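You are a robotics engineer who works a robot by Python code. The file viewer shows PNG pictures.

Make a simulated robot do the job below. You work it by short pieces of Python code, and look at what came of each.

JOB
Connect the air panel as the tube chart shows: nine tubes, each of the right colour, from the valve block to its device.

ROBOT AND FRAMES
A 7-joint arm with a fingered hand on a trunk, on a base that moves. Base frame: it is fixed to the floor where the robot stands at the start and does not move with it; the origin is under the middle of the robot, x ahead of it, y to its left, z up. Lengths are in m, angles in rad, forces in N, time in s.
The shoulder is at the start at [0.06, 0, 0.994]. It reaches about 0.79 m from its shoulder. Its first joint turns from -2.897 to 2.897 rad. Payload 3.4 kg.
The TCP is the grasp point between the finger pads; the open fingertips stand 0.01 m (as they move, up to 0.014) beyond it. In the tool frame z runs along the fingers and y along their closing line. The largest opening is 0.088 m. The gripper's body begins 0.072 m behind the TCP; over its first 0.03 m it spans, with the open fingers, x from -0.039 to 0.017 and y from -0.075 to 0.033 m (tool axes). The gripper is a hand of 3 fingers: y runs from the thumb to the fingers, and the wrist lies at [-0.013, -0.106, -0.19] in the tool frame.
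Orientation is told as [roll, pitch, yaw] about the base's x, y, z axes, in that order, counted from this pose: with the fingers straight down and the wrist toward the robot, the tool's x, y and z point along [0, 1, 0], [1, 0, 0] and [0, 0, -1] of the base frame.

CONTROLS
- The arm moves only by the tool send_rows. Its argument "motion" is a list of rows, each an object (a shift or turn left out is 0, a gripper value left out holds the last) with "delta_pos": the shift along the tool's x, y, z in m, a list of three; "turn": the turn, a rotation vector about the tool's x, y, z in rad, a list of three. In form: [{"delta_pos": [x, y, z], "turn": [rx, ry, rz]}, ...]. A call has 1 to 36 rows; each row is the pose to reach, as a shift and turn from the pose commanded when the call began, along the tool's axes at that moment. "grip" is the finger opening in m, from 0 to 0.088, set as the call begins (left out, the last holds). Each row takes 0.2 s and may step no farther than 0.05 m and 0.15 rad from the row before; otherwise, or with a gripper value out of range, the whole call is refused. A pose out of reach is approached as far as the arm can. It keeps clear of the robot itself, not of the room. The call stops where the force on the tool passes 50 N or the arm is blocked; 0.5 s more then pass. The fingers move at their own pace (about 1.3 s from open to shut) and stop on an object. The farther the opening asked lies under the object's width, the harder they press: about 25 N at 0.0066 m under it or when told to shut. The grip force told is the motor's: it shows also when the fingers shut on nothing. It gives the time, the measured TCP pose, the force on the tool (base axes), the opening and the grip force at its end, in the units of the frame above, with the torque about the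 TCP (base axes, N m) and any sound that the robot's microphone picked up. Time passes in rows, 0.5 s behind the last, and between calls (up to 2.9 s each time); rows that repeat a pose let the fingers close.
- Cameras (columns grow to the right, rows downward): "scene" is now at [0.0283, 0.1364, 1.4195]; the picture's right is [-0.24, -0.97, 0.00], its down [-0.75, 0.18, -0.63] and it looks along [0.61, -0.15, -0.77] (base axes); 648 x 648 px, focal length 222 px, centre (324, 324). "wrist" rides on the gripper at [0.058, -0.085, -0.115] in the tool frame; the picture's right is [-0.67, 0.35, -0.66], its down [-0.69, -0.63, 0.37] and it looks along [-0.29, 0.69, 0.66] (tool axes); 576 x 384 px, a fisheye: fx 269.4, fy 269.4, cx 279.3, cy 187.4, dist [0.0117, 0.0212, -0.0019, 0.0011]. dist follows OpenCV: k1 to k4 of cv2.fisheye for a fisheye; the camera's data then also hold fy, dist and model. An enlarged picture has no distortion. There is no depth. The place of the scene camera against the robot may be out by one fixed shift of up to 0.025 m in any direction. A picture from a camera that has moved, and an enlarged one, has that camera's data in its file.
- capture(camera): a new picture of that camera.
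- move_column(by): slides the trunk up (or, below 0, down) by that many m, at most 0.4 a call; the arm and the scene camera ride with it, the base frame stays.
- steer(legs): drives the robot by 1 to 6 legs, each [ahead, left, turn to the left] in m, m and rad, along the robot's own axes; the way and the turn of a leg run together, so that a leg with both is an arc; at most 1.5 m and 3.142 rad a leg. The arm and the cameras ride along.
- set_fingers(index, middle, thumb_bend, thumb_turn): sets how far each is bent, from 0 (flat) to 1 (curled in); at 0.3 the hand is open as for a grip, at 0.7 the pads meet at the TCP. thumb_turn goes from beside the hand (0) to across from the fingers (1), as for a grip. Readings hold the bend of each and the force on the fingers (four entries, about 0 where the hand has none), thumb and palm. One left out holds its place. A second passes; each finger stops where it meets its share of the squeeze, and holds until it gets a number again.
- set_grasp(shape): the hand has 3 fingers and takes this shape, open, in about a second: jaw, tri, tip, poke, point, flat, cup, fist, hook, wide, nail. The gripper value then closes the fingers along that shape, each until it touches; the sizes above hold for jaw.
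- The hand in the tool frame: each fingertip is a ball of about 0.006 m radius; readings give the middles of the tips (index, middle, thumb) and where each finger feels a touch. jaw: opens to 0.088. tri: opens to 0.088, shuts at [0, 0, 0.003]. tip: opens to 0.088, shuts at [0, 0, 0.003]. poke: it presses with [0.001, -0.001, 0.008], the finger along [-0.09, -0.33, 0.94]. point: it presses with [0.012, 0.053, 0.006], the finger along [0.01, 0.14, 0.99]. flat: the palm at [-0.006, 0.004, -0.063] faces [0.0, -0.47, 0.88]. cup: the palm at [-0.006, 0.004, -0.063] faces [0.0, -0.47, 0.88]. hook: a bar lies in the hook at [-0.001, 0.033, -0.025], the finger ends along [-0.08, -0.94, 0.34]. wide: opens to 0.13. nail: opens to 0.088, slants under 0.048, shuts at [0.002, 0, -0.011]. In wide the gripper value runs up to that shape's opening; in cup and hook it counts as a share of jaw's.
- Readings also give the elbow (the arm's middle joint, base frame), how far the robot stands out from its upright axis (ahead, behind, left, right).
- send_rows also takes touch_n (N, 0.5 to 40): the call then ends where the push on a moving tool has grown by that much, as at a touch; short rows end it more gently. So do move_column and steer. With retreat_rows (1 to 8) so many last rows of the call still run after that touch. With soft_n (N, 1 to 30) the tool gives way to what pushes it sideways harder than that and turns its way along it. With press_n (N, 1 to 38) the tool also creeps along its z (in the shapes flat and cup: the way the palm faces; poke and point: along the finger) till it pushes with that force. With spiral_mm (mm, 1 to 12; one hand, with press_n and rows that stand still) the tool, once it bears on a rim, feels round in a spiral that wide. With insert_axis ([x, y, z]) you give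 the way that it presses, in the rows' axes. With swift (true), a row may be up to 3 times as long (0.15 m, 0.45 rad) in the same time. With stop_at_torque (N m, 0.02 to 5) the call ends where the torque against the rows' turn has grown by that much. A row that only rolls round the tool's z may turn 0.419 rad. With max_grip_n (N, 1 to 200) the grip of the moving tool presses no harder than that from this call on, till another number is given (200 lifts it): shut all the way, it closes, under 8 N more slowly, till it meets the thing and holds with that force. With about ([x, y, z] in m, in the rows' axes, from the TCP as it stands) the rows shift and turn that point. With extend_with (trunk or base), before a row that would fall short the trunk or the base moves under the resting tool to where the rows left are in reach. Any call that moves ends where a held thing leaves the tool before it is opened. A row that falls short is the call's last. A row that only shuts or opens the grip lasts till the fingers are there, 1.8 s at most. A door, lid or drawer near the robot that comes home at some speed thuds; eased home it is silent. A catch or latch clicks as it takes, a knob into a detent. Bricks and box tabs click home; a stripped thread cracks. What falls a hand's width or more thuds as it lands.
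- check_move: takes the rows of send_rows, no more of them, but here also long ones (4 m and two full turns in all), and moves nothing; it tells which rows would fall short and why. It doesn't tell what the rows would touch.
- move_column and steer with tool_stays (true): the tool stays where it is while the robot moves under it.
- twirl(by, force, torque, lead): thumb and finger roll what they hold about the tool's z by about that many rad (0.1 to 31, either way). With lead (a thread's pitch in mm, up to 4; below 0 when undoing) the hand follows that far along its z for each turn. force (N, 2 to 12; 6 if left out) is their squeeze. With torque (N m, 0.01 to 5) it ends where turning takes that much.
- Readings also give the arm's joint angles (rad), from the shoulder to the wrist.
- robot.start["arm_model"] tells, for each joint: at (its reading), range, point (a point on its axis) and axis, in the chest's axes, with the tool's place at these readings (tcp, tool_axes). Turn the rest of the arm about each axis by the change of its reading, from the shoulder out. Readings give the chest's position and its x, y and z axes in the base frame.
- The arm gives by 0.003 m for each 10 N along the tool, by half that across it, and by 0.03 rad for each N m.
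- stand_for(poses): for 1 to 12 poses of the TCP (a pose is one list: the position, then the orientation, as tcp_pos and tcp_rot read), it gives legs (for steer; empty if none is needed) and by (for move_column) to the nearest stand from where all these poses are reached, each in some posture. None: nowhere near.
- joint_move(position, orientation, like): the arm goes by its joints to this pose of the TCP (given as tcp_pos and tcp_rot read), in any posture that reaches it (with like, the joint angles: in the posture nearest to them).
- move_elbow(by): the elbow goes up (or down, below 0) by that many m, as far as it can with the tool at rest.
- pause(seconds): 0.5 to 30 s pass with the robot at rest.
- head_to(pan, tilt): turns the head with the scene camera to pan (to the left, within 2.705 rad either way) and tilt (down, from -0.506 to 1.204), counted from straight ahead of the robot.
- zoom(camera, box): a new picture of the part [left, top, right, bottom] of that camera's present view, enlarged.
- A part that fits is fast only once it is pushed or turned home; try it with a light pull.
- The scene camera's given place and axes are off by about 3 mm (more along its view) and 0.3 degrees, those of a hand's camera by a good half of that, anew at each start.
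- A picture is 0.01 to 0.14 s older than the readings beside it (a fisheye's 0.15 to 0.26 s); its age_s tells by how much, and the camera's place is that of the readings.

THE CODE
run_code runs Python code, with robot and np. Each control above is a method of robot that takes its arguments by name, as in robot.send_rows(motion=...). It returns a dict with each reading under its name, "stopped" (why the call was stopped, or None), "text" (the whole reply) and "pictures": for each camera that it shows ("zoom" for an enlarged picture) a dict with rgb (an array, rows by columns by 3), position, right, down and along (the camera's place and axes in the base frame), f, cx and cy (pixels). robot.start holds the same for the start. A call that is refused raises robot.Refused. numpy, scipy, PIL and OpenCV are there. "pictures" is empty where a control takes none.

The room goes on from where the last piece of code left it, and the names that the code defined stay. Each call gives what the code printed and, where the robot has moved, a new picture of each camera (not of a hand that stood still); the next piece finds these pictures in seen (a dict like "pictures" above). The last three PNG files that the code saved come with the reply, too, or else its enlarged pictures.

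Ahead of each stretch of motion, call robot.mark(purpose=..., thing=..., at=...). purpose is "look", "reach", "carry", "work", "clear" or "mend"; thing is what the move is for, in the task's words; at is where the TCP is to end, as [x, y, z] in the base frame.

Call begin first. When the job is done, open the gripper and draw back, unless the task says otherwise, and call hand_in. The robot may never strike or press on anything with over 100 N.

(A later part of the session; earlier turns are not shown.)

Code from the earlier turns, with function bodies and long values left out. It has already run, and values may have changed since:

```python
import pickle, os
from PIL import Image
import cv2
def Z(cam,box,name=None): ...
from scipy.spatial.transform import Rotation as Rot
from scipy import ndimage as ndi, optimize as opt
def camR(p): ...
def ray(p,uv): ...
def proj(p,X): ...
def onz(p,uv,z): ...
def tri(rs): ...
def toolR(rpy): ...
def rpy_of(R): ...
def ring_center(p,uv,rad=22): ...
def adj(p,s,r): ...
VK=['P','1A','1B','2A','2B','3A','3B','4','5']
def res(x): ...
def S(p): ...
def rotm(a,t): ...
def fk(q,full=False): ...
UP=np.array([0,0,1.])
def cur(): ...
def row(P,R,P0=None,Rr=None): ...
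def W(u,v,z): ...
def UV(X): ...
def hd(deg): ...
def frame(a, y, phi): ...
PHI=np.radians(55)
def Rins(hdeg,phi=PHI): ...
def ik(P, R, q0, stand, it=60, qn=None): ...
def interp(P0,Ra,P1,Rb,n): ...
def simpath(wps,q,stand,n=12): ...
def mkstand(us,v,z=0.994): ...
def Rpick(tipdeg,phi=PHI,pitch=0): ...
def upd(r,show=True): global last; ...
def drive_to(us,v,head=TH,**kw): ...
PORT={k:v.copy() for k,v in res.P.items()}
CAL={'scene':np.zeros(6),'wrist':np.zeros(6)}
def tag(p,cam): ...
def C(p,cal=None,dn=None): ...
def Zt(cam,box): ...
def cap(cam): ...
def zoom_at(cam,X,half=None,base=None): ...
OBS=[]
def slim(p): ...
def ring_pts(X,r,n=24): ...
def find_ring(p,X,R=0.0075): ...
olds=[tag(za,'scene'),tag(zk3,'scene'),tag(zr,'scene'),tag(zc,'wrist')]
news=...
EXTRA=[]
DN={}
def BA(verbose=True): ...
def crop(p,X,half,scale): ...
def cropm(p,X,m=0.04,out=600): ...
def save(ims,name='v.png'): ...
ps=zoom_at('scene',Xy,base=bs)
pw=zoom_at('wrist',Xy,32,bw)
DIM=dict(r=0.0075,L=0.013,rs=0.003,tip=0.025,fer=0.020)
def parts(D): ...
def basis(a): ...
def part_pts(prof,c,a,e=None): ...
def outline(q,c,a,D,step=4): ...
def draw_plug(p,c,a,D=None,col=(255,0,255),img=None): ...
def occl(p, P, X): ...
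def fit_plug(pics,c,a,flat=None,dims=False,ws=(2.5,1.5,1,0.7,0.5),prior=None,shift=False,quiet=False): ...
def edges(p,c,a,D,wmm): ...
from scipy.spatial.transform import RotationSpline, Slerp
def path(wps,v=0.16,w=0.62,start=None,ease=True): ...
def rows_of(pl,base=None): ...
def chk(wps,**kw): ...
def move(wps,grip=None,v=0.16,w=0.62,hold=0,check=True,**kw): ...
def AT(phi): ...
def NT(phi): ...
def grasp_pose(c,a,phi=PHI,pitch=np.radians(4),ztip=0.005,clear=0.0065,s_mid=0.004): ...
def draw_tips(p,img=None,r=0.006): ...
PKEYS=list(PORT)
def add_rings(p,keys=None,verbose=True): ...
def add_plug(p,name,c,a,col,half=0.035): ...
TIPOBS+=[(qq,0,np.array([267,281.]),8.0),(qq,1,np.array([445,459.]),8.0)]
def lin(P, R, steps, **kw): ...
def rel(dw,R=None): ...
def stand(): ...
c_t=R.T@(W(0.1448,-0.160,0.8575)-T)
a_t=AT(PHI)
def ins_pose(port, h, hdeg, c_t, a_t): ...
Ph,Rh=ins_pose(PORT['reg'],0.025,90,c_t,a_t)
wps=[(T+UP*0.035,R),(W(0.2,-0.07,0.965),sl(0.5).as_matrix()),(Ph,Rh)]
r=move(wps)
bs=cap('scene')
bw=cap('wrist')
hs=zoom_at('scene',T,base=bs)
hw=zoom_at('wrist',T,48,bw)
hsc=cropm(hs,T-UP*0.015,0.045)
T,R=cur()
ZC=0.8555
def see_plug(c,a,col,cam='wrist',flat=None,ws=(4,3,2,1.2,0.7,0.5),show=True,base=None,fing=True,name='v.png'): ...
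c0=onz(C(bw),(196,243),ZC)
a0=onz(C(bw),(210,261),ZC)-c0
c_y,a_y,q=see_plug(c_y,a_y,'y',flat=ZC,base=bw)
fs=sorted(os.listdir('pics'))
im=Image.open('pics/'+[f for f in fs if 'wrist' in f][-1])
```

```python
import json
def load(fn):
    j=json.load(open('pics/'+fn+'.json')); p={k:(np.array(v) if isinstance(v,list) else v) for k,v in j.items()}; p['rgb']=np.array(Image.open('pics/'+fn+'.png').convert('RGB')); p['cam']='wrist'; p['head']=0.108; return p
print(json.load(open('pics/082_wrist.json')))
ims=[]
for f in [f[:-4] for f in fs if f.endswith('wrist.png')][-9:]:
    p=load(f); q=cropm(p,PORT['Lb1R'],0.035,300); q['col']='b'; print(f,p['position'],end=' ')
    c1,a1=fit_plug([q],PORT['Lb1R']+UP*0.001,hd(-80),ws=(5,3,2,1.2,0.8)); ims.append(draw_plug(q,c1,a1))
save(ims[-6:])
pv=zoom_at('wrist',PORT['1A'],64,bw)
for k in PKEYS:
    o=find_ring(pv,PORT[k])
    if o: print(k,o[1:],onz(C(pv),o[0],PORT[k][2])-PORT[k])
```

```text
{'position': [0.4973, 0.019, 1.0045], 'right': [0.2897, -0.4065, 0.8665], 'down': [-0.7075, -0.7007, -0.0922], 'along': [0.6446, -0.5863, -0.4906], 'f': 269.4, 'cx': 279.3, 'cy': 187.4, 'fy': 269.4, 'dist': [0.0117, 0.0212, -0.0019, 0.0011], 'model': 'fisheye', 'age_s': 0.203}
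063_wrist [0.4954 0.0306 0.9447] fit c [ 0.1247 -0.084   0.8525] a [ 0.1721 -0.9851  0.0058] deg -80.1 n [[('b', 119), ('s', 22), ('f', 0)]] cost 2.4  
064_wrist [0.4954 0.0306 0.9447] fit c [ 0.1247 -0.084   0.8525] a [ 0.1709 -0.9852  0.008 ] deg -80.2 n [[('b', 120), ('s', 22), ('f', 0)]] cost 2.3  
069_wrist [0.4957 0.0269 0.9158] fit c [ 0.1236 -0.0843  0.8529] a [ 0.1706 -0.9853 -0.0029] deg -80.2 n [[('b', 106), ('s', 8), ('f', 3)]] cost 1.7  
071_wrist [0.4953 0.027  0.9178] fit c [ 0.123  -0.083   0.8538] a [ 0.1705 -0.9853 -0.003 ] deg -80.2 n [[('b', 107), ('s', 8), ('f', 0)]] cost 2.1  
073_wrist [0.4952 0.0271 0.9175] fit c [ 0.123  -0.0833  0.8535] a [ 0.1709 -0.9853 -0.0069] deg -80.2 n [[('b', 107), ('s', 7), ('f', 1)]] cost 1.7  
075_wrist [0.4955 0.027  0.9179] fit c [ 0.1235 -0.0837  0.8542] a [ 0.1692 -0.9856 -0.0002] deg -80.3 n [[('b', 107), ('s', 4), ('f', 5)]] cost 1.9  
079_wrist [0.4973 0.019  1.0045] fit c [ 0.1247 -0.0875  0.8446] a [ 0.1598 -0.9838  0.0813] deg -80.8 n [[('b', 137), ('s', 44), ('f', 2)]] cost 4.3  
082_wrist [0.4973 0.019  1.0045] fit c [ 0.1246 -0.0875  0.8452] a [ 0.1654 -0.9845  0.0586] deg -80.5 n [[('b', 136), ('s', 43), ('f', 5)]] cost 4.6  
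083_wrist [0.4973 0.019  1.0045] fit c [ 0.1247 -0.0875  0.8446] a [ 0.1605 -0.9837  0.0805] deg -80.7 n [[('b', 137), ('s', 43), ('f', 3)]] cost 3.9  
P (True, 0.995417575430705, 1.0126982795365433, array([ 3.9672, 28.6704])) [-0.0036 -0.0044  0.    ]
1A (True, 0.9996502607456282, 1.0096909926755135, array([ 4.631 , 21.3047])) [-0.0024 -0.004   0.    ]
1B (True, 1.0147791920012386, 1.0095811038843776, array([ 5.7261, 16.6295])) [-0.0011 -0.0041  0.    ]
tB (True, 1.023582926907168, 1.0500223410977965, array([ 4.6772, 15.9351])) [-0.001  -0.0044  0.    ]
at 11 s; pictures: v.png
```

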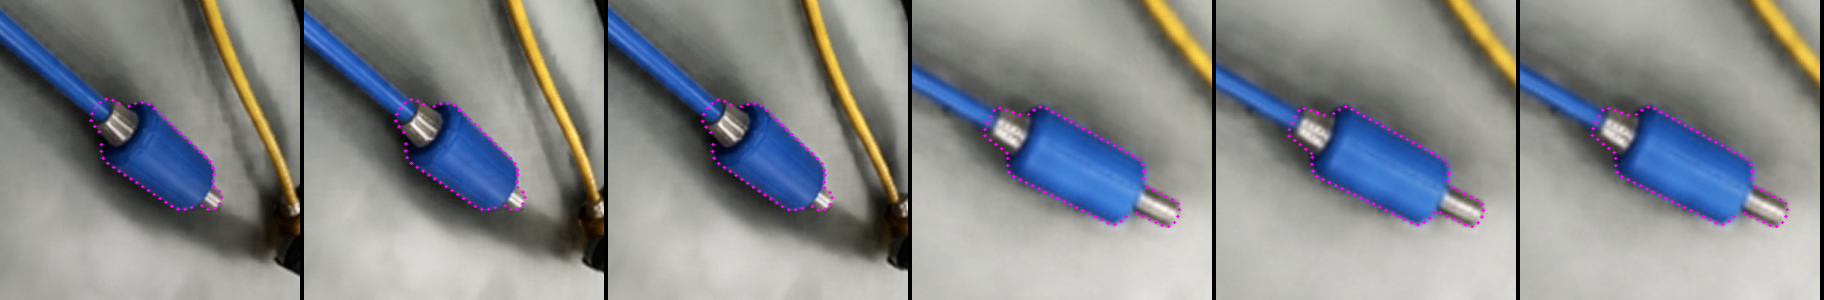

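```python
add_rings(pv,verbose=False)
pb2=zoom_at('wrist',PORT['Lb1R'],48,bw); i1=add_plug(pb2,'b1R',PORT['Lb1R'],hd(-80),'b')
ck=np.array([0.5664,-0.2042,0.852]); 
pk=zoom_at('wrist',ck,48,bw)
i2=[add_plug(p,'k1L',ck,hd(91),'k') for p in (olds[0],olds[3],news[1])]; i2.append(add_plug(pk,'k1L',ck,hd(91),'k'))
save([cv2.resize(i,(300,300)) for i in [i1]+i2])
src=None
SIG={'wrist':(0.003,0.008),'scene':(0.0007,0.0012)}
def BA(verbose=True,only=None):
    keys=list(PORT); pids=sorted({o[0]['pid'] for o in OBS}|{o[0]['pid'] for o in TIPOBS})
    nk=len(keys)
    def unpack(x):
        cal={'scene':x[:6],'wrist':x[6:12]}; P={k:x[12+3*i:15+3*i] for i,k in enumerate(keys)}
        dn={pid:x[12+3*nk+6*i:18+3*nk+6*i] for i,pid in enumerate(pids)}
        return cal,P,dn
    def rs(x):
        cal,P,dn=unpack(x); o=[cal['scene'][:3]/0.015,cal['scene'][3:]/0.004,cal['wrist'][:3]/[0.0015,0.0015,0.003],cal['wrist'][3:]/0.0025]
        for pid in pids: o+= [dn[pid][:3]/SIG[pid[0]][0],dn[pid][3:]/SIG[pid[0]][1]]
        cache={}; rob=[]
        for p,k,uv in OBS:
            key=(p['pid'],p['cx'],p['cy'],p['f'])
            if key not in cache: cache[key]=C(p,cal,dn[p['pid']])
            rob.append((proj(cache[key],P[k])-uv)/0.4)
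        rob=np.concatenate(rob); o.append(np.sign(rob)*np.sqrt(8*(np.sqrt(1+rob**2/4)-1)+1e-18))
        for p,i,uv,s in TIPOBS:
            X=p['tcp'][0]+p['tcp'][1]@p['tips'][i]; o.append((proj(C(p,cal,dn[p['pid']] if p['cam']=='scene' else None),X)-uv)/(s*(2 if p['cam']=='scene' else 1)))
        Xv=np.array([P[k] for k in VK]); o.append((Xv[:,2]-Xv[:,2].mean())/0.0001); o.append(np.diff(Xv[:,:2],2,axis=0).ravel()/0.0001)
        o.append(np.array([P['tA'][2]-P['tB'][2],P['gA'][2]-P['gB'][2],P['pA'][2]-P['pB'][2]])/0.0001)
        for k in keys: o.append((P[k]-PORT[k])/0.05)
        for fn in EXTRA: o.append(np.atleast_1d(fn(cal,P)))
        return np.concatenate(o)
    x0=np.r_[CAL['scene'],CAL['wrist'],np.concatenate([PORT[k] for k in keys]),np.concatenate([DN.get(p,np.zeros(6)) for p in pids])]
    f=opt.least_squares(rs,x0,x_scale=0.001,max_nfev=20)
    cal,P,dn=unpack(f.x); CAL.update(cal); PORT.update({k:v.copy() for k,v in P.items()}); DN.update(dn)
    sd=np.sqrt(np.diag(np.linalg.inv(f.jac.T@f.jac)))
    print('cost',f.cost,'nobs',len(OBS),CAL,'sd',sd[:12])
    if verbose:
        for i,k in enumerate(keys): print(k,UV(PORT[k]),sd[12+3*i:15+3*i],sum(o[1]==k for o in OBS))
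    for p in pids: print(p[0],np.array(p[1]),dn[p])
BA()
```

```text
fit c [ 0.1241 -0.0856  0.8464] a [ 0.1691 -0.9849  0.037 ] deg -80.3 n [[('b', 98), ('s', 25), ('f', 15)]] cost 3.8  
fit c [ 0.1344 -0.2675  0.8466] a [ 0.2539  0.8889 -0.3812] deg 74.1 n [[('b', 70), ('s', 32), ('f', 21)]] cost 10.2  
fit c [ 0.1326 -0.2654  0.8507] a [-0.007   0.9932 -0.1166] deg 90.4 n [[('b', 53), ('s', 24), ('f', 6)]] cost 2.8  
fit c [ 0.1305 -0.2656  0.8511] a [-0.0859  0.9872  0.1347] deg 95.0 n [[('b', 39), ('s', 11), ('f', 3)]] cost 5.3  
fit c [ 0.1296 -0.2662  0.8524] a [ 0.0994  0.9942 -0.0407] deg 84.3 n [[('b', 24), ('s', 15), ('f', 0)]] cost 3.3  
cost 33.42786402139696 nobs 108 {'scene': array([-0.0018, -0.012 ,  0.0121,  0.0045, -0.0006,  0.0034]), 'wrist': array([ 0.0003, -0.0006, -0.0014, -0.0002, -0.0016, -0.0003])} sd [0.002  0.0022 0.0021 0.0027 0.002  0.0022 0.0004 0.0005 0.0014 0.0021 0.0021 0.0022]
P [ 0.2766 -0.0532  0.8855] [0.0022 0.0017 0.002 ] 6
1A [ 0.2766 -0.0874  0.8856] [0.0022 0.0017 0.002 ] 9
1B [ 0.2766 -0.1217  0.8856] [0.0022 0.0017 0.002 ] 9
2A [ 0.2766 -0.1559  0.8855] [0.0023 0.0017 0.002 ] 7
2B [ 0.2765 -0.1902  0.8855] [0.0023 0.0017 0.002 ] 6
3A [ 0.2765 -0.2244  0.8855] [0.0023 0.0017 0.002 ] 5
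3B [ 0.2765 -0.2586  0.8855] [0.0023 0.0017 0.002 ] 4
4 [ 0.2765 -0.2928  0.8855] [0.0024 0.0018 0.002 ] 3
5 [ 0.2764 -0.327   0.8855] [0.0024 0.0018 0.002 ] 3
tB [ 0.3653 -0.1197  0.8912] [0.0026 0.0018 0.0021] 9
pA [ 0.4555 -0.1146  0.9062] [0.003  0.0019 0.0023] 5
pB [ 0.4554 -0.2254  0.9062] [0.0031 0.0019 0.0023] 6
gA [ 0.3648 -0.2303  0.8914] [0.0027 0.0018 0.0021] 7
gB [ 0.3649 -0.341   0.8914] [0.0028 0.0019 0.0021] 3
bl [ 0.4555 -0.4267  0.9061] [0.0035 0.0023 0.0024] 3
tA [ 0.3653 -0.009   0.8912] [0.0026 0.0019 0.0021] 4
reg [0.2867 0.0464 0.8966] [0.0023 0.0019 0.002 ] 3
vac [ 0.2832 -0.456   0.8885] [0.0031 0.0023 0.0023] 2
LyR [ 0.144  -0.1618  0.8513] [0.0019 0.0015 0.0019] 5
Lb1R [ 0.123  -0.0818  0.8513] [0.0018 0.0016 0.0019] 5
Lk1L [ 0.1299 -0.2658  0.8512] [0.0019 0.0016 0.0019] 4
scene [0.0283 0.1364 1.4195] [ 0.0002 -0.0002  0.0002 -0.0002 -0.0004 -0.0004]
scene [0.1638 0.2736 1.4195] [-0.0003  0.0001 -0.0001  0.0003 -0.      0.0002]
wrist [ 0.1942 -0.2142  1.207 ] [-0.0012 -0.0005 -0.0007 -0.0019  0.0003 -0.0013]
wrist [ 0.3659 -0.0574  1.2067] [ 0.     -0.0013  0.0005 -0.0012  0.0023 -0.0024]
wrist [0.4954 0.0306 0.9447] [-0.0003 -0.     -0.0036  0.0012  0.0019 -0.0002]
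wrist [0.4973 0.019  1.0045] [0.0009 0.0014 0.004  0.0109 0.0133 0.0025]
at 11 s; pictures: v.png
```

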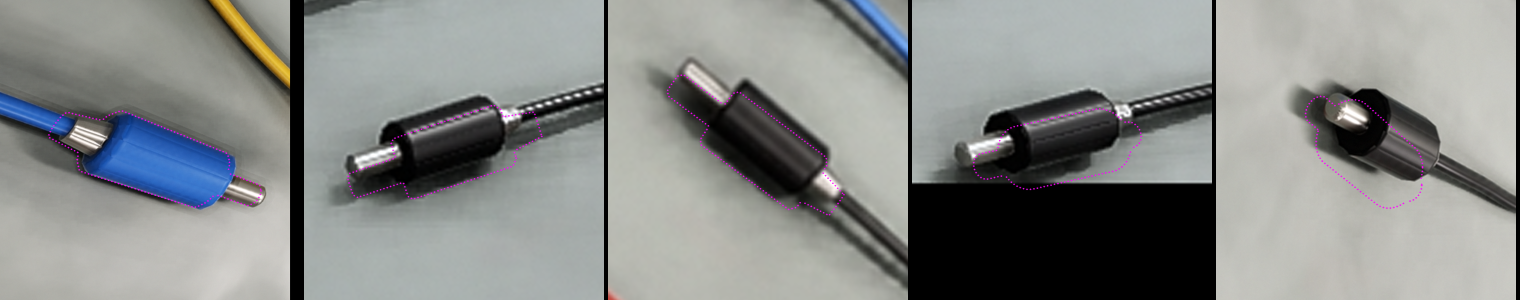

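```python
OBS[:]=[o for o in OBS if o[1]!='Lk1L']; PORT.pop('Lk1L')
r=robot.capture(camera='wrist'); print(r['text'],r['taken'],r['pictures']['wrist']['position'])
old=r['pictures']['wrist']['rgb']
r=upd(robot.pause(seconds=0.5)); print(r['tcp_pos'])
bw=cap('wrist'); print(bw['position'],bw['along'],np.abs(bw['rgb'].astype(int)-old).mean())
pv2=zoom_at('wrist',PORT['1A'],64,bw)
for k in PKEYS:
    o=find_ring(pv2,PORT[k])
    if o: print(k,o[1:],onz(C(pv2),o[0],PORT[k][2])-PORT[k])
```

```text
taken  [0.4973 0.019  1.0045]
t 11.4 stop: None | uvz [ 0.1473 -0.1477  0.9213] rot [-0.392 -0.02  -0.111] F [0.9, 0.4, -0.1] T [-0.01, -0.02, -0.01] w 0.0 gf 24.6
   q [ 1.8  -0.03  1.14  2.21  0.04  0.19 -0.6 ] elb [-0.16  0.1   1.26] {'mean force': [0.25, 0.22, 0.29]}
[0.571, -0.0865, 0.9213]
[0.4973 0.0192 1.0043] [ 0.6445 -0.5871 -0.4898] 24.462616343557098
P (True, 1.0354867544416357, 0.9961468473653068, array([10.0904, -6.447 ])) [0.0047 0.0001 0.    ]
1A (True, 1.0314766935964144, 0.9889704643995519, array([ 8.747 , -5.1312])) [ 0.0045 -0.0005  0.    ]
1B (True, 1.0371371390406963, 0.9844856932028396, array([ 8.0166, -4.1434])) [ 0.0045 -0.0012  0.    ]
tB (True, 1.057442705006769, 1.0266226788947415, array([ 7.1584, -3.9674])) [ 0.0067 -0.001   0.    ]
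at 11 s; pictures: scene, wrist, 092_zoom.png
```

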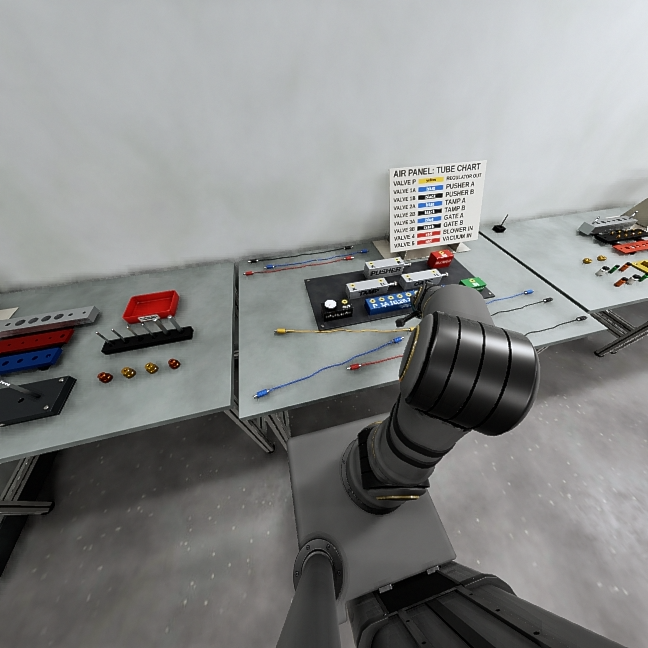

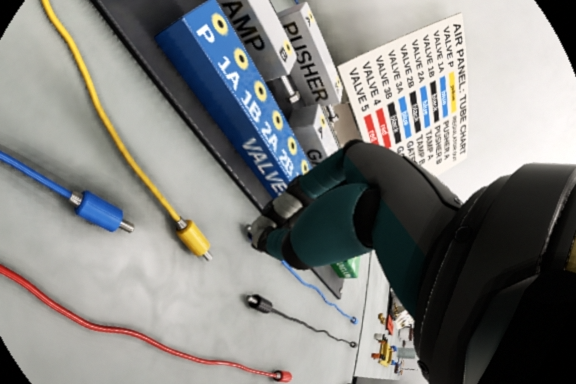

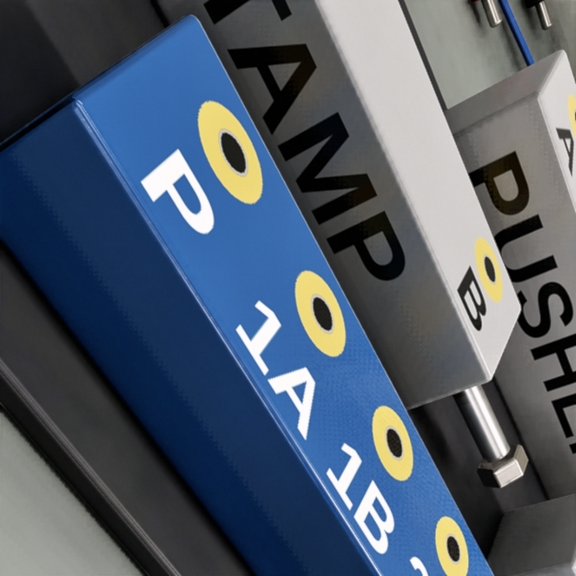

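```python
OBS[:]=[o for o in OBS if o[0]['pid']!=pv['pid']]
add_rings(pv2,verbose=False)
pb2=zoom_at('wrist',PORT['Lb1R'],48,bw); i1=add_plug(pb2,'b1R',PORT['Lb1R']+UP*0.003,hd(-80),'b')
class SigD(dict):
    pass
SIGP={ps['pid']:(0.003,0.002),pw['pid']:(0.003,0.003)}
SIG={'wrist':(0.0006,0.0012),'scene':(0.0006,0.0012)}
def BA(verbose=True,only=None):
    keys=list(PORT); pids=sorted({o[0]['pid'] for o in OBS}|{o[0]['pid'] for o in TIPOBS})
    nk=len(keys)
    def unpack(x):
        cal={'scene':x[:6],'wrist':x[6:12]}; P={k:x[12+3*i:15+3*i] for i,k in enumerate(keys)}
        dn={pid:x[12+3*nk+6*i:18+3*nk+6*i] for i,pid in enumerate(pids)}
        return cal,P,dn
    def rs(x):
        cal,P,dn=unpack(x); o=[cal['scene'][:3]/0.015,cal['scene'][3:]/0.004,cal['wrist'][:3]/[0.0015,0.0015,0.003],cal['wrist'][3:]/0.0025]
        for pid in pids: s=SIGP.get(pid,SIG[pid[0]]); o+= [dn[pid][:3]/[s[0],s[0],0.0006],dn[pid][3:]/s[1]]
        cache={}; rob=[]
        for p,k,uv in OBS:
            key=(p['pid'],p['cx'],p['cy'],p['f'])
            if key not in cache: cache[key]=C(p,cal,dn[p['pid']])
            rob.append((proj(cache[key],P[k])-uv)/0.4)
        rob=np.concatenate(rob); o.append(np.sign(rob)*np.sqrt(8*(np.sqrt(1+rob**2/4)-1)+1e-18))
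        for p,i,uv,s in TIPOBS:
            X=p['tcp'][0]+p['tcp'][1]@p['tips'][i]; o.append((proj(C(p,cal,dn[p['pid']] if p['cam']=='scene' else None),X)-uv)/(s*(2 if p['cam']=='scene' else 1.5)))
        Xv=np.array([P[k] for k in VK]); o.append((Xv[:,2]-Xv[:,2].mean())/0.0001); o.append(np.diff(Xv[:,:2],2,axis=0).ravel()/0.0001)
        o.append(np.array([P['tA'][2]-P['tB'][2],P['gA'][2]-P['gB'][2],P['pA'][2]-P['pB'][2]])/0.0001)
        for k in keys: o.append((P[k]-PORT[k])/0.05)
        for fn in EXTRA: o.append(np.atleast_1d(fn(cal,P)))
        return np.concatenate(o)
    x0=np.r_[CAL['scene'],CAL['wrist'],np.concatenate([PORT[k] for k in keys]),np.concatenate([DN.get(p,np.zeros(6)) for p in pids])]
    f=opt.least_squares(rs,x0,x_scale=0.001,max_nfev=20)
    cal,P,dn=unpack(f.x); CAL.update(cal); PORT.update({k:v.copy() for k,v in P.items()}); DN.update(dn)
    sd=np.sqrt(np.diag(np.linalg.inv(f.jac.T@f.jac)))
    print('cost',f.cost,'nobs',len(OBS),CAL,'sd',sd[:12])
    if verbose:
        for i,k in enumerate(keys): print(k,UV(PORT[k]),sd[12+3*i:15+3*i],sum(o[1]==k for o in OBS))
    for p in pids: print(p[0],np.array(p[1]),dn[p])
BA()
c0=onz(C(bw),(194,238),0.8545); a0=onz(C(bw),(208,256),0.8545)-c0
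c_y,a_y,q=see_plug(c0,a0,'y',base=bw)
```

```text
fit c [ 0.1245 -0.0825  0.8513] a [ 0.1687 -0.9854  0.0241] deg -80.3 n [[('b', 127), ('s', 39), ('f', 7)]] cost 5.5  
cost 16.91602956871852 nobs 104 {'scene': array([-0.0018, -0.012 ,  0.0135,  0.006 , -0.002 ,  0.0045]), 'wrist': array([ 0.0002, -0.0008, -0.0034,  0.0002, -0.0009,  0.0004])} sd [0.0017 0.0018 0.002  0.0019 0.0018 0.0018 0.0004 0.0005 0.0015 0.0015 0.0013 0.0014]
P [ 0.2754 -0.0515  0.8895] [0.001  0.0012 0.0009] 6
1A [ 0.2753 -0.0856  0.8895] [0.001  0.0012 0.0009] 9
1B [ 0.2753 -0.1198  0.8895] [0.001  0.0012 0.0009] 9
2A [ 0.2752 -0.1539  0.8895] [0.001  0.0011 0.0009] 7
2B [ 0.2751 -0.188   0.8895] [0.001  0.0011 0.0009] 6
3A [ 0.2751 -0.222   0.8895] [0.001  0.0011 0.0009] 5
3B [ 0.275  -0.256   0.8895] [0.001  0.0011 0.0009] 4
4 [ 0.2749 -0.2901  0.8895] [0.001  0.001  0.0009] 3
5 [ 0.2749 -0.3241  0.8895] [0.0011 0.001  0.0009] 3
tB [ 0.3636 -0.1178  0.8954] [0.0011 0.0012 0.0009] 9
pA [ 0.4535 -0.1127  0.9106] [0.0013 0.0013 0.001 ] 5
pB [ 0.4531 -0.223   0.9106] [0.0013 0.0012 0.001 ] 6
gA [ 0.363  -0.2278  0.8956] [0.0011 0.0012 0.0009] 7
gB [ 0.3628 -0.3381  0.8956] [0.0012 0.0011 0.0009] 3
bl [ 0.453  -0.4234  0.9104] [0.0018 0.0013 0.0011] 3
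tA [ 0.3638 -0.0075  0.8954] [0.0011 0.0014 0.0009] 4
reg [0.2855 0.0476 0.9006] [0.0011 0.0014 0.001 ] 3
vac [ 0.2815 -0.4526  0.8924] [0.0019 0.0013 0.0014] 2
LyR [ 0.1433 -0.1597  0.8551] [0.0009 0.0011 0.0008] 5
Lb1R [ 0.1224 -0.0801  0.8552] [0.0009 0.0011 0.0008] 5
scene [0.0283 0.1364 1.4195] [ 0.     -0.     -0.      0.0001 -0.0004 -0.0002]
scene [0.1638 0.2736 1.4195] [-0.0012 -0.0001  0.0001  0.0005 -0.0006  0.    ]
wrist [ 0.1942 -0.2142  1.207 ] [ 0.0002  0.     -0.0001 -0.0004 -0.0002  0.0002]
wrist [ 0.3659 -0.0574  1.2067] [ 0.0002 -0.0009  0.0006  0.0006 -0.0004 -0.0016]
wrist [0.4954 0.0306 0.9447] [ 0.     -0.0001 -0.0008  0.0007  0.0006 -0.0003]
wrist [0.4973 0.0192 1.0043] [-0.0005  0.      0.0003  0.     -0.0002  0.0001]
fit c [ 0.1492 -0.1516  0.8541] a [-0.182  -0.983  -0.0232] deg -100.5 n [[('b', 107), ('s', 25), ('f', 10)]] cost 2.8
at 11 s; pictures: v.png
```

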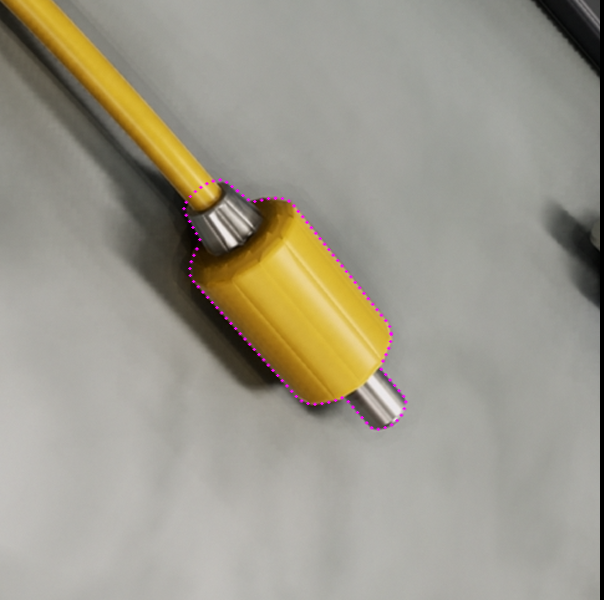

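```python
ZC=0.8551; ZT=0.8480
DIM.update(r=0.00745,L=0.0129)
c_y,a_y,q=see_plug(c_y,a_y,'y',flat=ZC,base=bw,show=False,ws=(1.5,1,0.6))
robot.mark(purpose='mend',thing='yellow tube',at=list(c_y+UP*0.005))
r=upd(robot.set_grasp(shape='tip')); print(r['fingertips'],r['bend'])
Rg=Rpick(-100.5,np.radians(55))
r=move([(c_y+UP*0.028,Rg)],grip=0.028,hold=2); print(r['fingertips'],r['bend'])
bw=cap('wrist'); pw4=zoom_at('wrist',(c_y+cur()[0])/2,56,bw); save([draw_tips(pw4,draw_plug(pw4,c_y,a_y))])
```

```text
fit c [ 0.1488 -0.1508  0.8551] a [-0.1929 -0.9812 -0.0001] deg -101.1 n [[('b', 105), ('s', 28), ('f', 12)]] cost 4.3  
t 12.3 stop: None | uvz [ 0.1473 -0.1477  0.9213] rot [-0.392 -0.02  -0.109] F [0.0, -0.5, 0.3] T [-0.01, -0.02, 0.01] w 0.0818 gf 0.1
   q [ 1.8  -0.03  1.14  2.21  0.04  0.19 -0.6 ] elb [-0.16  0.1   1.26] 
[[0.0009, 0.0482, 0.0023], [-0.0074, -0.0037, -0.0393], [-0.001, -0.0453, 0.003]] [0.31, 0.92, 0.33, 0.99]
4 rows: every row is in reach
t 14.3 stop: None | uvz [ 0.1485 -0.1509  0.8843] rot [-0.607  0.001 -0.081] F [-0.8, 0.2, 0.5] T [0.0, -0.03, -0.02] w 0.0253 gf 0.0
   q [ 1.41  0.14  0.89  2.3  -1.88  0.32  1.16] elb [-0.15  0.06  1.25] {'mean force': [-0.42, 0.24, -0.18], "joints allow a turn about the tool's z of": [2.269, 0.0]}
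   err mm [-0.3 -0.1  1.2] rad 0.0072
[[-0.0005, 0.0191, 0.0038], [-0.0073, -0.0032, -0.0406], [0.0001, -0.0201, 0.0027]] [0.57, 0.93, 0.59, 1.0]
at 14 s; pictures: scene, wrist, v.png
```

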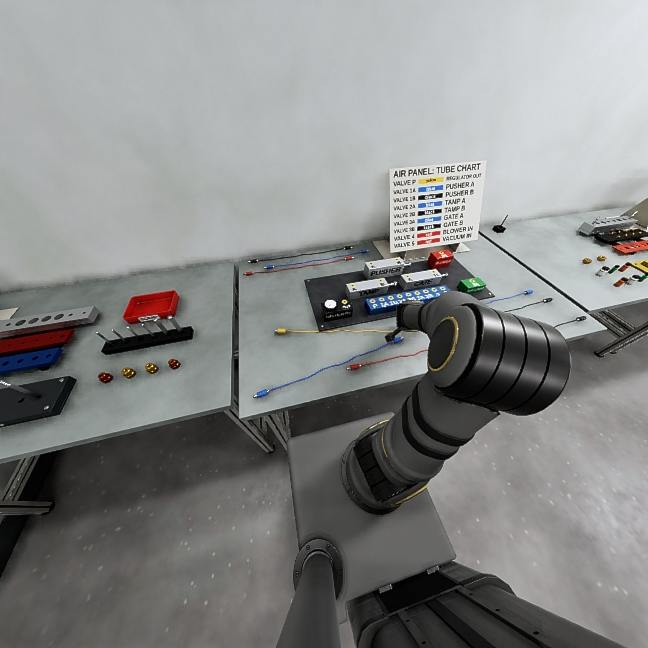

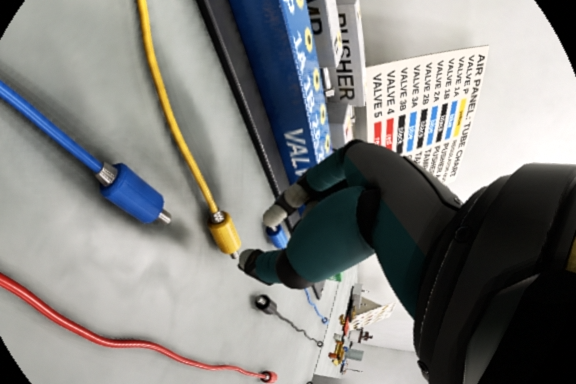

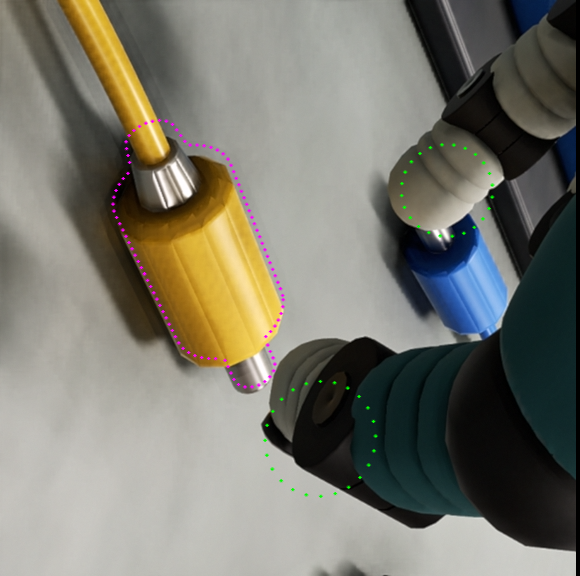

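```python
r=upd(robot.pause(seconds=0.5)); print(r['fingertips'],r['bend'])
bw=cap('wrist'); pw4=zoom_at('wrist',(c_y+cur()[0])/2,56,bw); pw4['fing']=False
q=cropm(pw4,c_y,0.04); c1,a1=fit_plug([q],c_y,a_y); c2_,a2_=fit_plug([q],c1,a1,flat=ZC,ws=(1.5,1,0.6))
save([draw_tips(pw4,draw_plug(pw4,c1,a1))])
```

```text
t 14.8 stop: None | uvz [ 0.1484 -0.1509  0.8842] rot [-0.606  0.003 -0.081] F [0.8, -0.1, -0.1] T [0.01, 0.01, -0.01] w 0.026 gf 0.1
   q [ 1.41  0.14  0.89  2.3  -1.88  0.32  1.16] elb [-0.15  0.06  1.25] {'mean force': [0.15, 0.12, -0.12]}
[[-0.0001, 0.0201, 0.0039], [-0.0073, -0.0032, -0.0406], [-0.0002, -0.0214, 0.0027]] [0.57, 0.93, 0.58, 1.0]
fit c [ 0.1493 -0.1544  0.8535] a [-0.1941 -0.981   0.0009] deg -101.2 n [[('b', 95), ('s', 17), ('f', 9)]] cost 2.1  
fit c [ 0.1482 -0.152   0.8551] a [-0.1845 -0.9828 -0.0002] deg -100.6 n [[('b', 92), ('s', 16), ('f', 10)]] cost 7.9
at 15 s; pictures: scene, wrist, v.png
```

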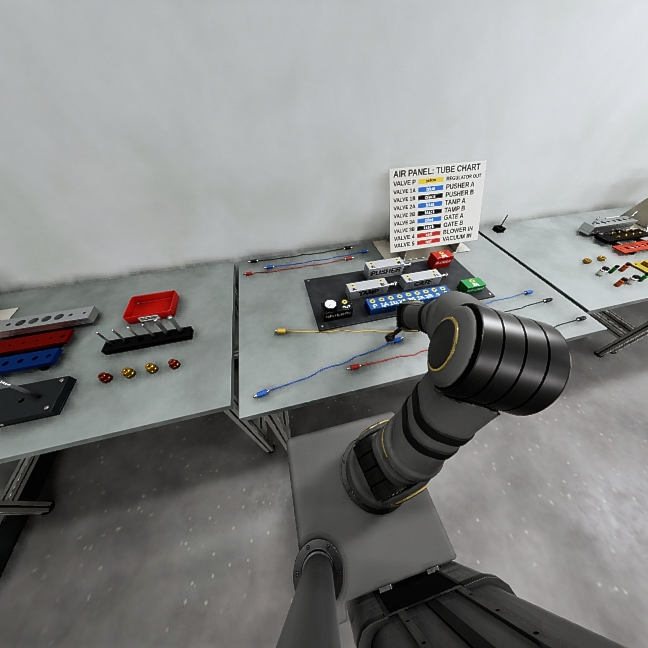

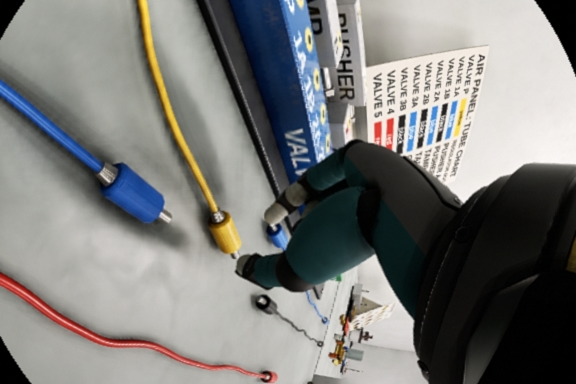

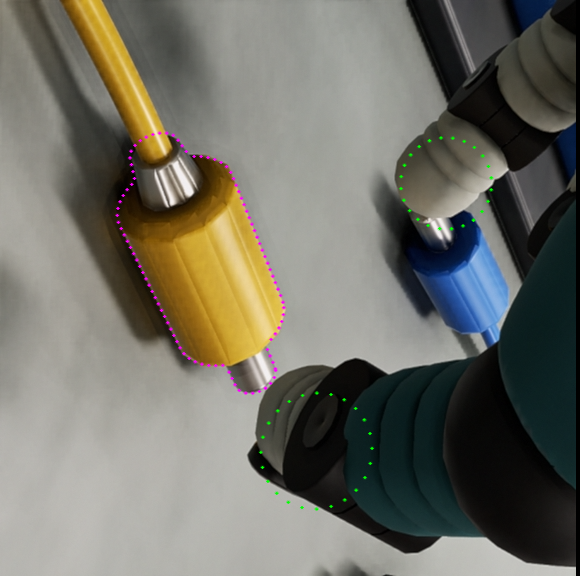

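```python
DIM.update(r=0.00735,L=0.0128,tip=0.0247)
c_y,a_y=c2_,a2_
PIN=np.array([0,-0.0005,0.0033])
Rg=Rpick(-100.8,np.radians(55)); Pg=c_y-Rg@PIN; Pg[2]=0.8549-(Rg@PIN)[2]
r=lin(Pg,Rg,[UP*h for h in (0.021,0.014,0.008,0.004,0.002,0.0008,0,0)]); print(r['finger forces'],r['fingertips'])
```

```text
t 17.0 stop: None | uvz [ 0.1484 -0.1502  0.86  ] rot [-0.612 -0.002 -0.075] F [-0.4, -0.9, 7.1] T [-0.07, -0.02, -0.03] w 0.0268 gf 0.1
   q [ 1.41  0.26  0.9   2.32 -2.1   0.42  1.33] elb [-0.15  0.04  1.24] {'touch': [[0.0013, 0.0214, 0.0098], None, [0.0021, -0.0238, 0.0102]], "joints allow a turn about the tool's z of": [2.269, -0.175]}
[3.3, 0.0, 0.0, 0.0, 2.8, 0.0] [[0.0003, 0.0192, 0.0028], [-0.0073, -0.0032, -0.0406], [-0.0005, -0.021, 0.0034]]
at 17 s; pictures: scene, wrist
```

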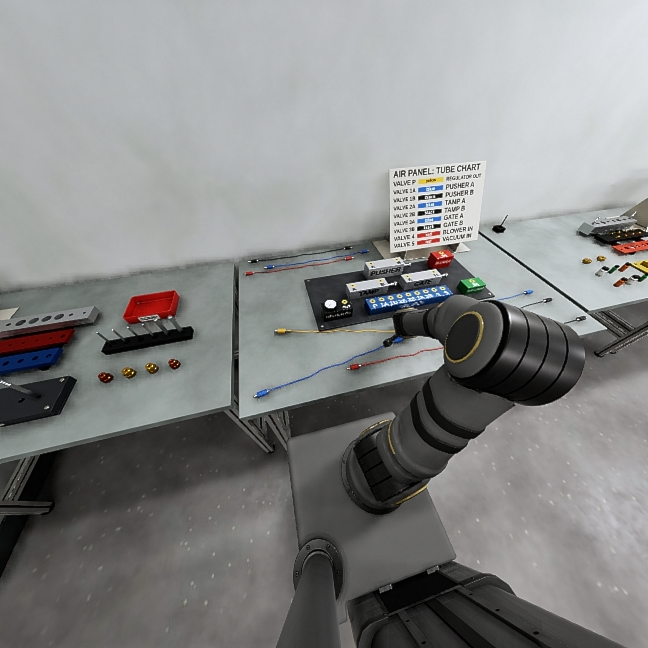

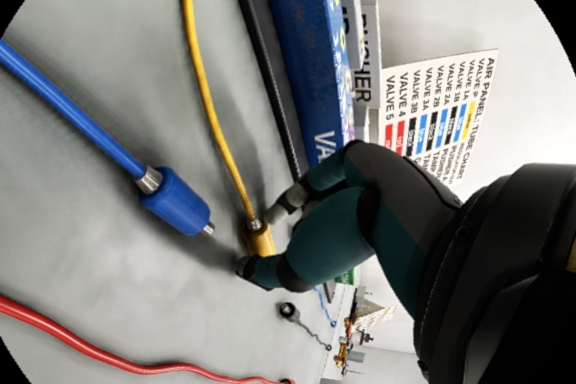

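```python
r=upd(robot.send_rows(motion=[rel(UP*0.001)]*5,grip=0.0,max_grip_n=10)); print(r['finger forces'],r['fingertips'],r['bend'])
bw=cap('wrist'); pw5=zoom_at('wrist',cur()[0],48,bw); pw5['fing']=True
save([draw_tips(pw5,draw_plug(pw5,c_y,a_y),0.006)])
```

```text
t 18.6 stop: None | uvz [ 0.1505 -0.1512  0.8611] rot [-0.614 -0.008 -0.073] F [1.4, -0.7, 6.8] T [-0.08, -0.09, 0.03] w 0.0059 gf 10.2
   q [ 1.41  0.26  0.9   2.32 -2.12  0.43  1.34] elb [-0.15  0.03  1.24] {'mean force': [1.55, 0.48, 6.21], 'touch': [[0.0011, 0.0108, 0.0073], None, [-0.0001, -0.0064, 0.0033]], "joints allow a turn about the tool's z of": [2.269, -0.175]}
[16.4, 0.1, 0.0, 0.1, 10.0, 0.0] [[0.0009, 0.0116, 0.0038], [-0.0073, -0.0028, -0.0422], [0.0008, -0.01, 0.0016]] [0.62, 0.95, 0.67, 1.0]
at 19 s; pictures: scene, wrist, v.png
```

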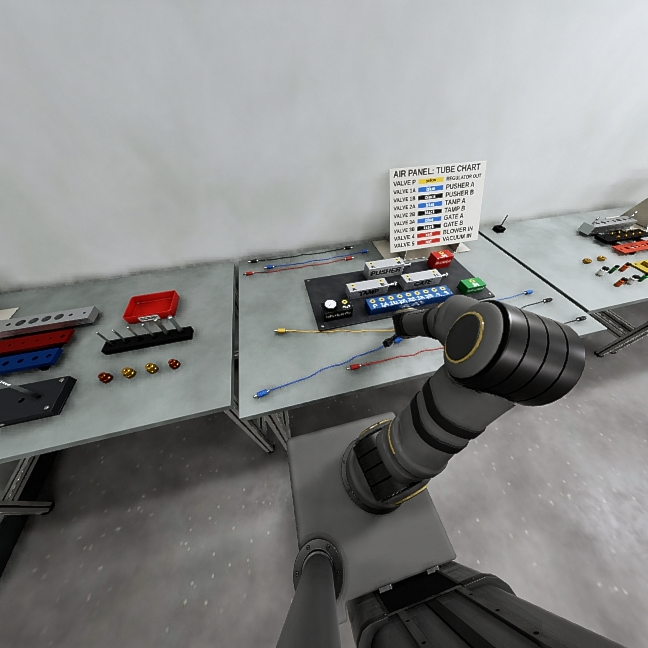

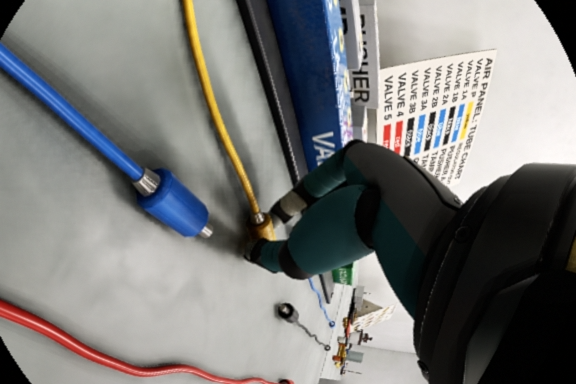

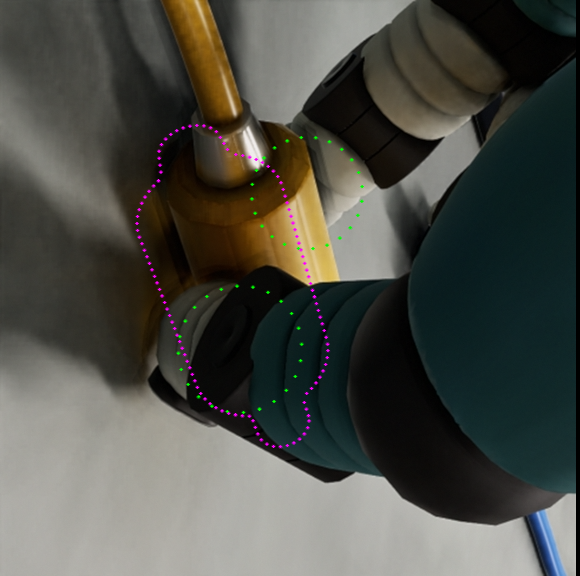

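```python
robot.mark(purpose='carry',thing='yellow tube',at=list(Ph))
r=upd(robot.send_rows(motion=[rel(UP*h) for h in (0.003,0.008,0.015,0.023,0.029,0.032,0.032)])); print(r['finger forces'],r['fingertips'],r['bend'])
bw=cap('wrist'); pw6=zoom_at('wrist',cur()[0],48,bw); pw6['fing']=True
T,R=cur(); c1,a1=fit_plug([pw6],T+R@np.array([0.001,0.001,0.005]),R@AT(PHI),prior=(0.003,0.2)); print(R.T@(c1-T),R.T@a1)
save([draw_tips(pw6,draw_plug(pw6,c1,a1),0.006)])
```

```text
t 20.2 stop: None | uvz [ 0.1493 -0.1502  0.8906] rot [-0.611 -0.004 -0.076] F [-0.5, 0.0, -1.4] T [0.0, 0.01, -0.01] w 0.0062 gf 4.9
   q [ 1.4   0.11  0.87  2.3  -1.86  0.3   1.14] elb [-0.15  0.07  1.25] {'touch': [[0.0008, 0.0081, 0.0041], None, [0.0001, -0.0066, 0.0026]], "joints allow a turn about the tool's z of": [2.443, 0.0]}
[6.1, 0.1, 0.1, 0.0, 6.0, 0.1] [[0.0009, 0.0116, 0.0038], [-0.007, -0.0026, -0.0461], [-0.0004, -0.0109, 0.0029]] [0.63, 0.99, 0.67, 1.0]
fit c [ 0.1518 -0.1508  0.8868] a [-0.1013 -0.9939 -0.044 ] deg -95.8 n [[('b', 39), ('f', 14)]] cost 1.2  
[0.0021 0.0026 0.0032] [-0.79    0.0823  0.6075]
at 20 s; pictures: scene, wrist, v.png
```

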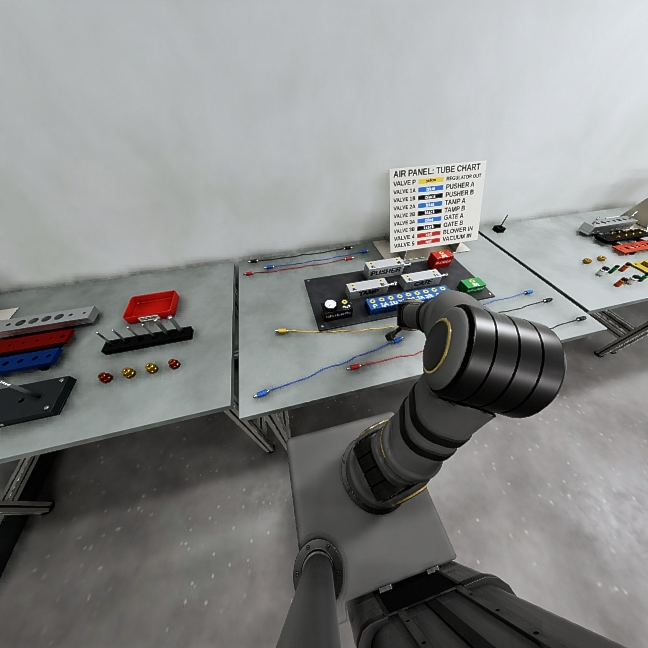

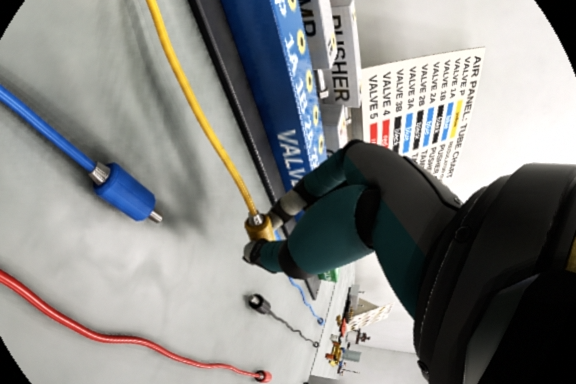

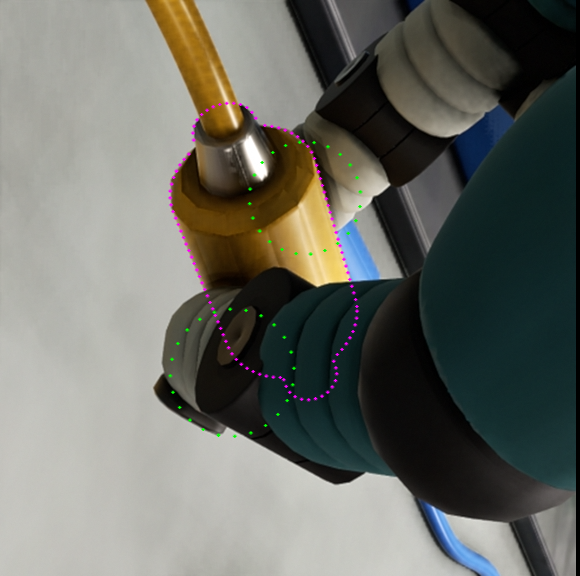

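```python
T,R=cur(); c_t=np.array([0.001,0.001,0.004]); a_t=AT(PHI)
Ph,Rh=ins_pose(PORT['reg'],0.022,90,c_t,a_t)
sl=Slerp([0,1],Rot.from_matrix([R,Rh]))
wps=[(W(0.195,-0.07,0.955),sl(0.45).as_matrix()),(Ph,Rh)]
r=move(wps,grip=0.0,max_grip_n=12,hold=2,v=0.13,w=0.55); print(r['finger forces'],r['fingertips'],r['bend'])
def look_hand(c_t,a_t,col,half=0.045):
    bs=cap('scene'); bw=cap('wrist'); T,R=cur()
    hs=zoom_at('scene',T,base=bs); hw=zoom_at('wrist',T,48,bw); hs['fing']=hw['fing']=True; hs['col']=hw['col']=col
    hsc=cropm(hs,T-UP*0.015,half)
    return hsc,hw
hsc,hw=look_hand(c_t,a_t,'y'); T,R=cur()
save([draw_plug(hsc,T+R@c_t,R@a_t),draw_plug(hw,T+R@c_t,R@a_t)])
```

```text
17 rows: every row is in reach
t 24.3 stop: None | uvz [0.2844 0.0418 0.9488] rot [0.963 0.001 0.112] F [0.0, -0.3, -0.2] T [0.01, -0.04, -0.04] w 0.0062 gf 5.1
   q [ 1.36  0.89  1.11  1.64  0.43  0.79 -0.5 ] elb [-0.11 -0.08  1.15] {'mean force': [-0.21, -0.4, -0.18], 'touch': [[0.0005, 0.0094, 0.0047], None, [0.0002, -0.0057, 0.0028]], "joints allow a turn about the tool's z of": [2.094, -1.571]}
   err mm [ 0.1 -1.9 -0. ] rad 0.0050
[6.7, 0.0, 0.0, 0.0, 6.6, 0.0] [[0.0009, 0.0116, 0.0038], [-0.0068, -0.0011, -0.0485], [0.0, -0.0102, 0.0039]] [0.63, 1.0, 0.67, 1.0]
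at 25 s; pictures: scene, wrist, v.png
```

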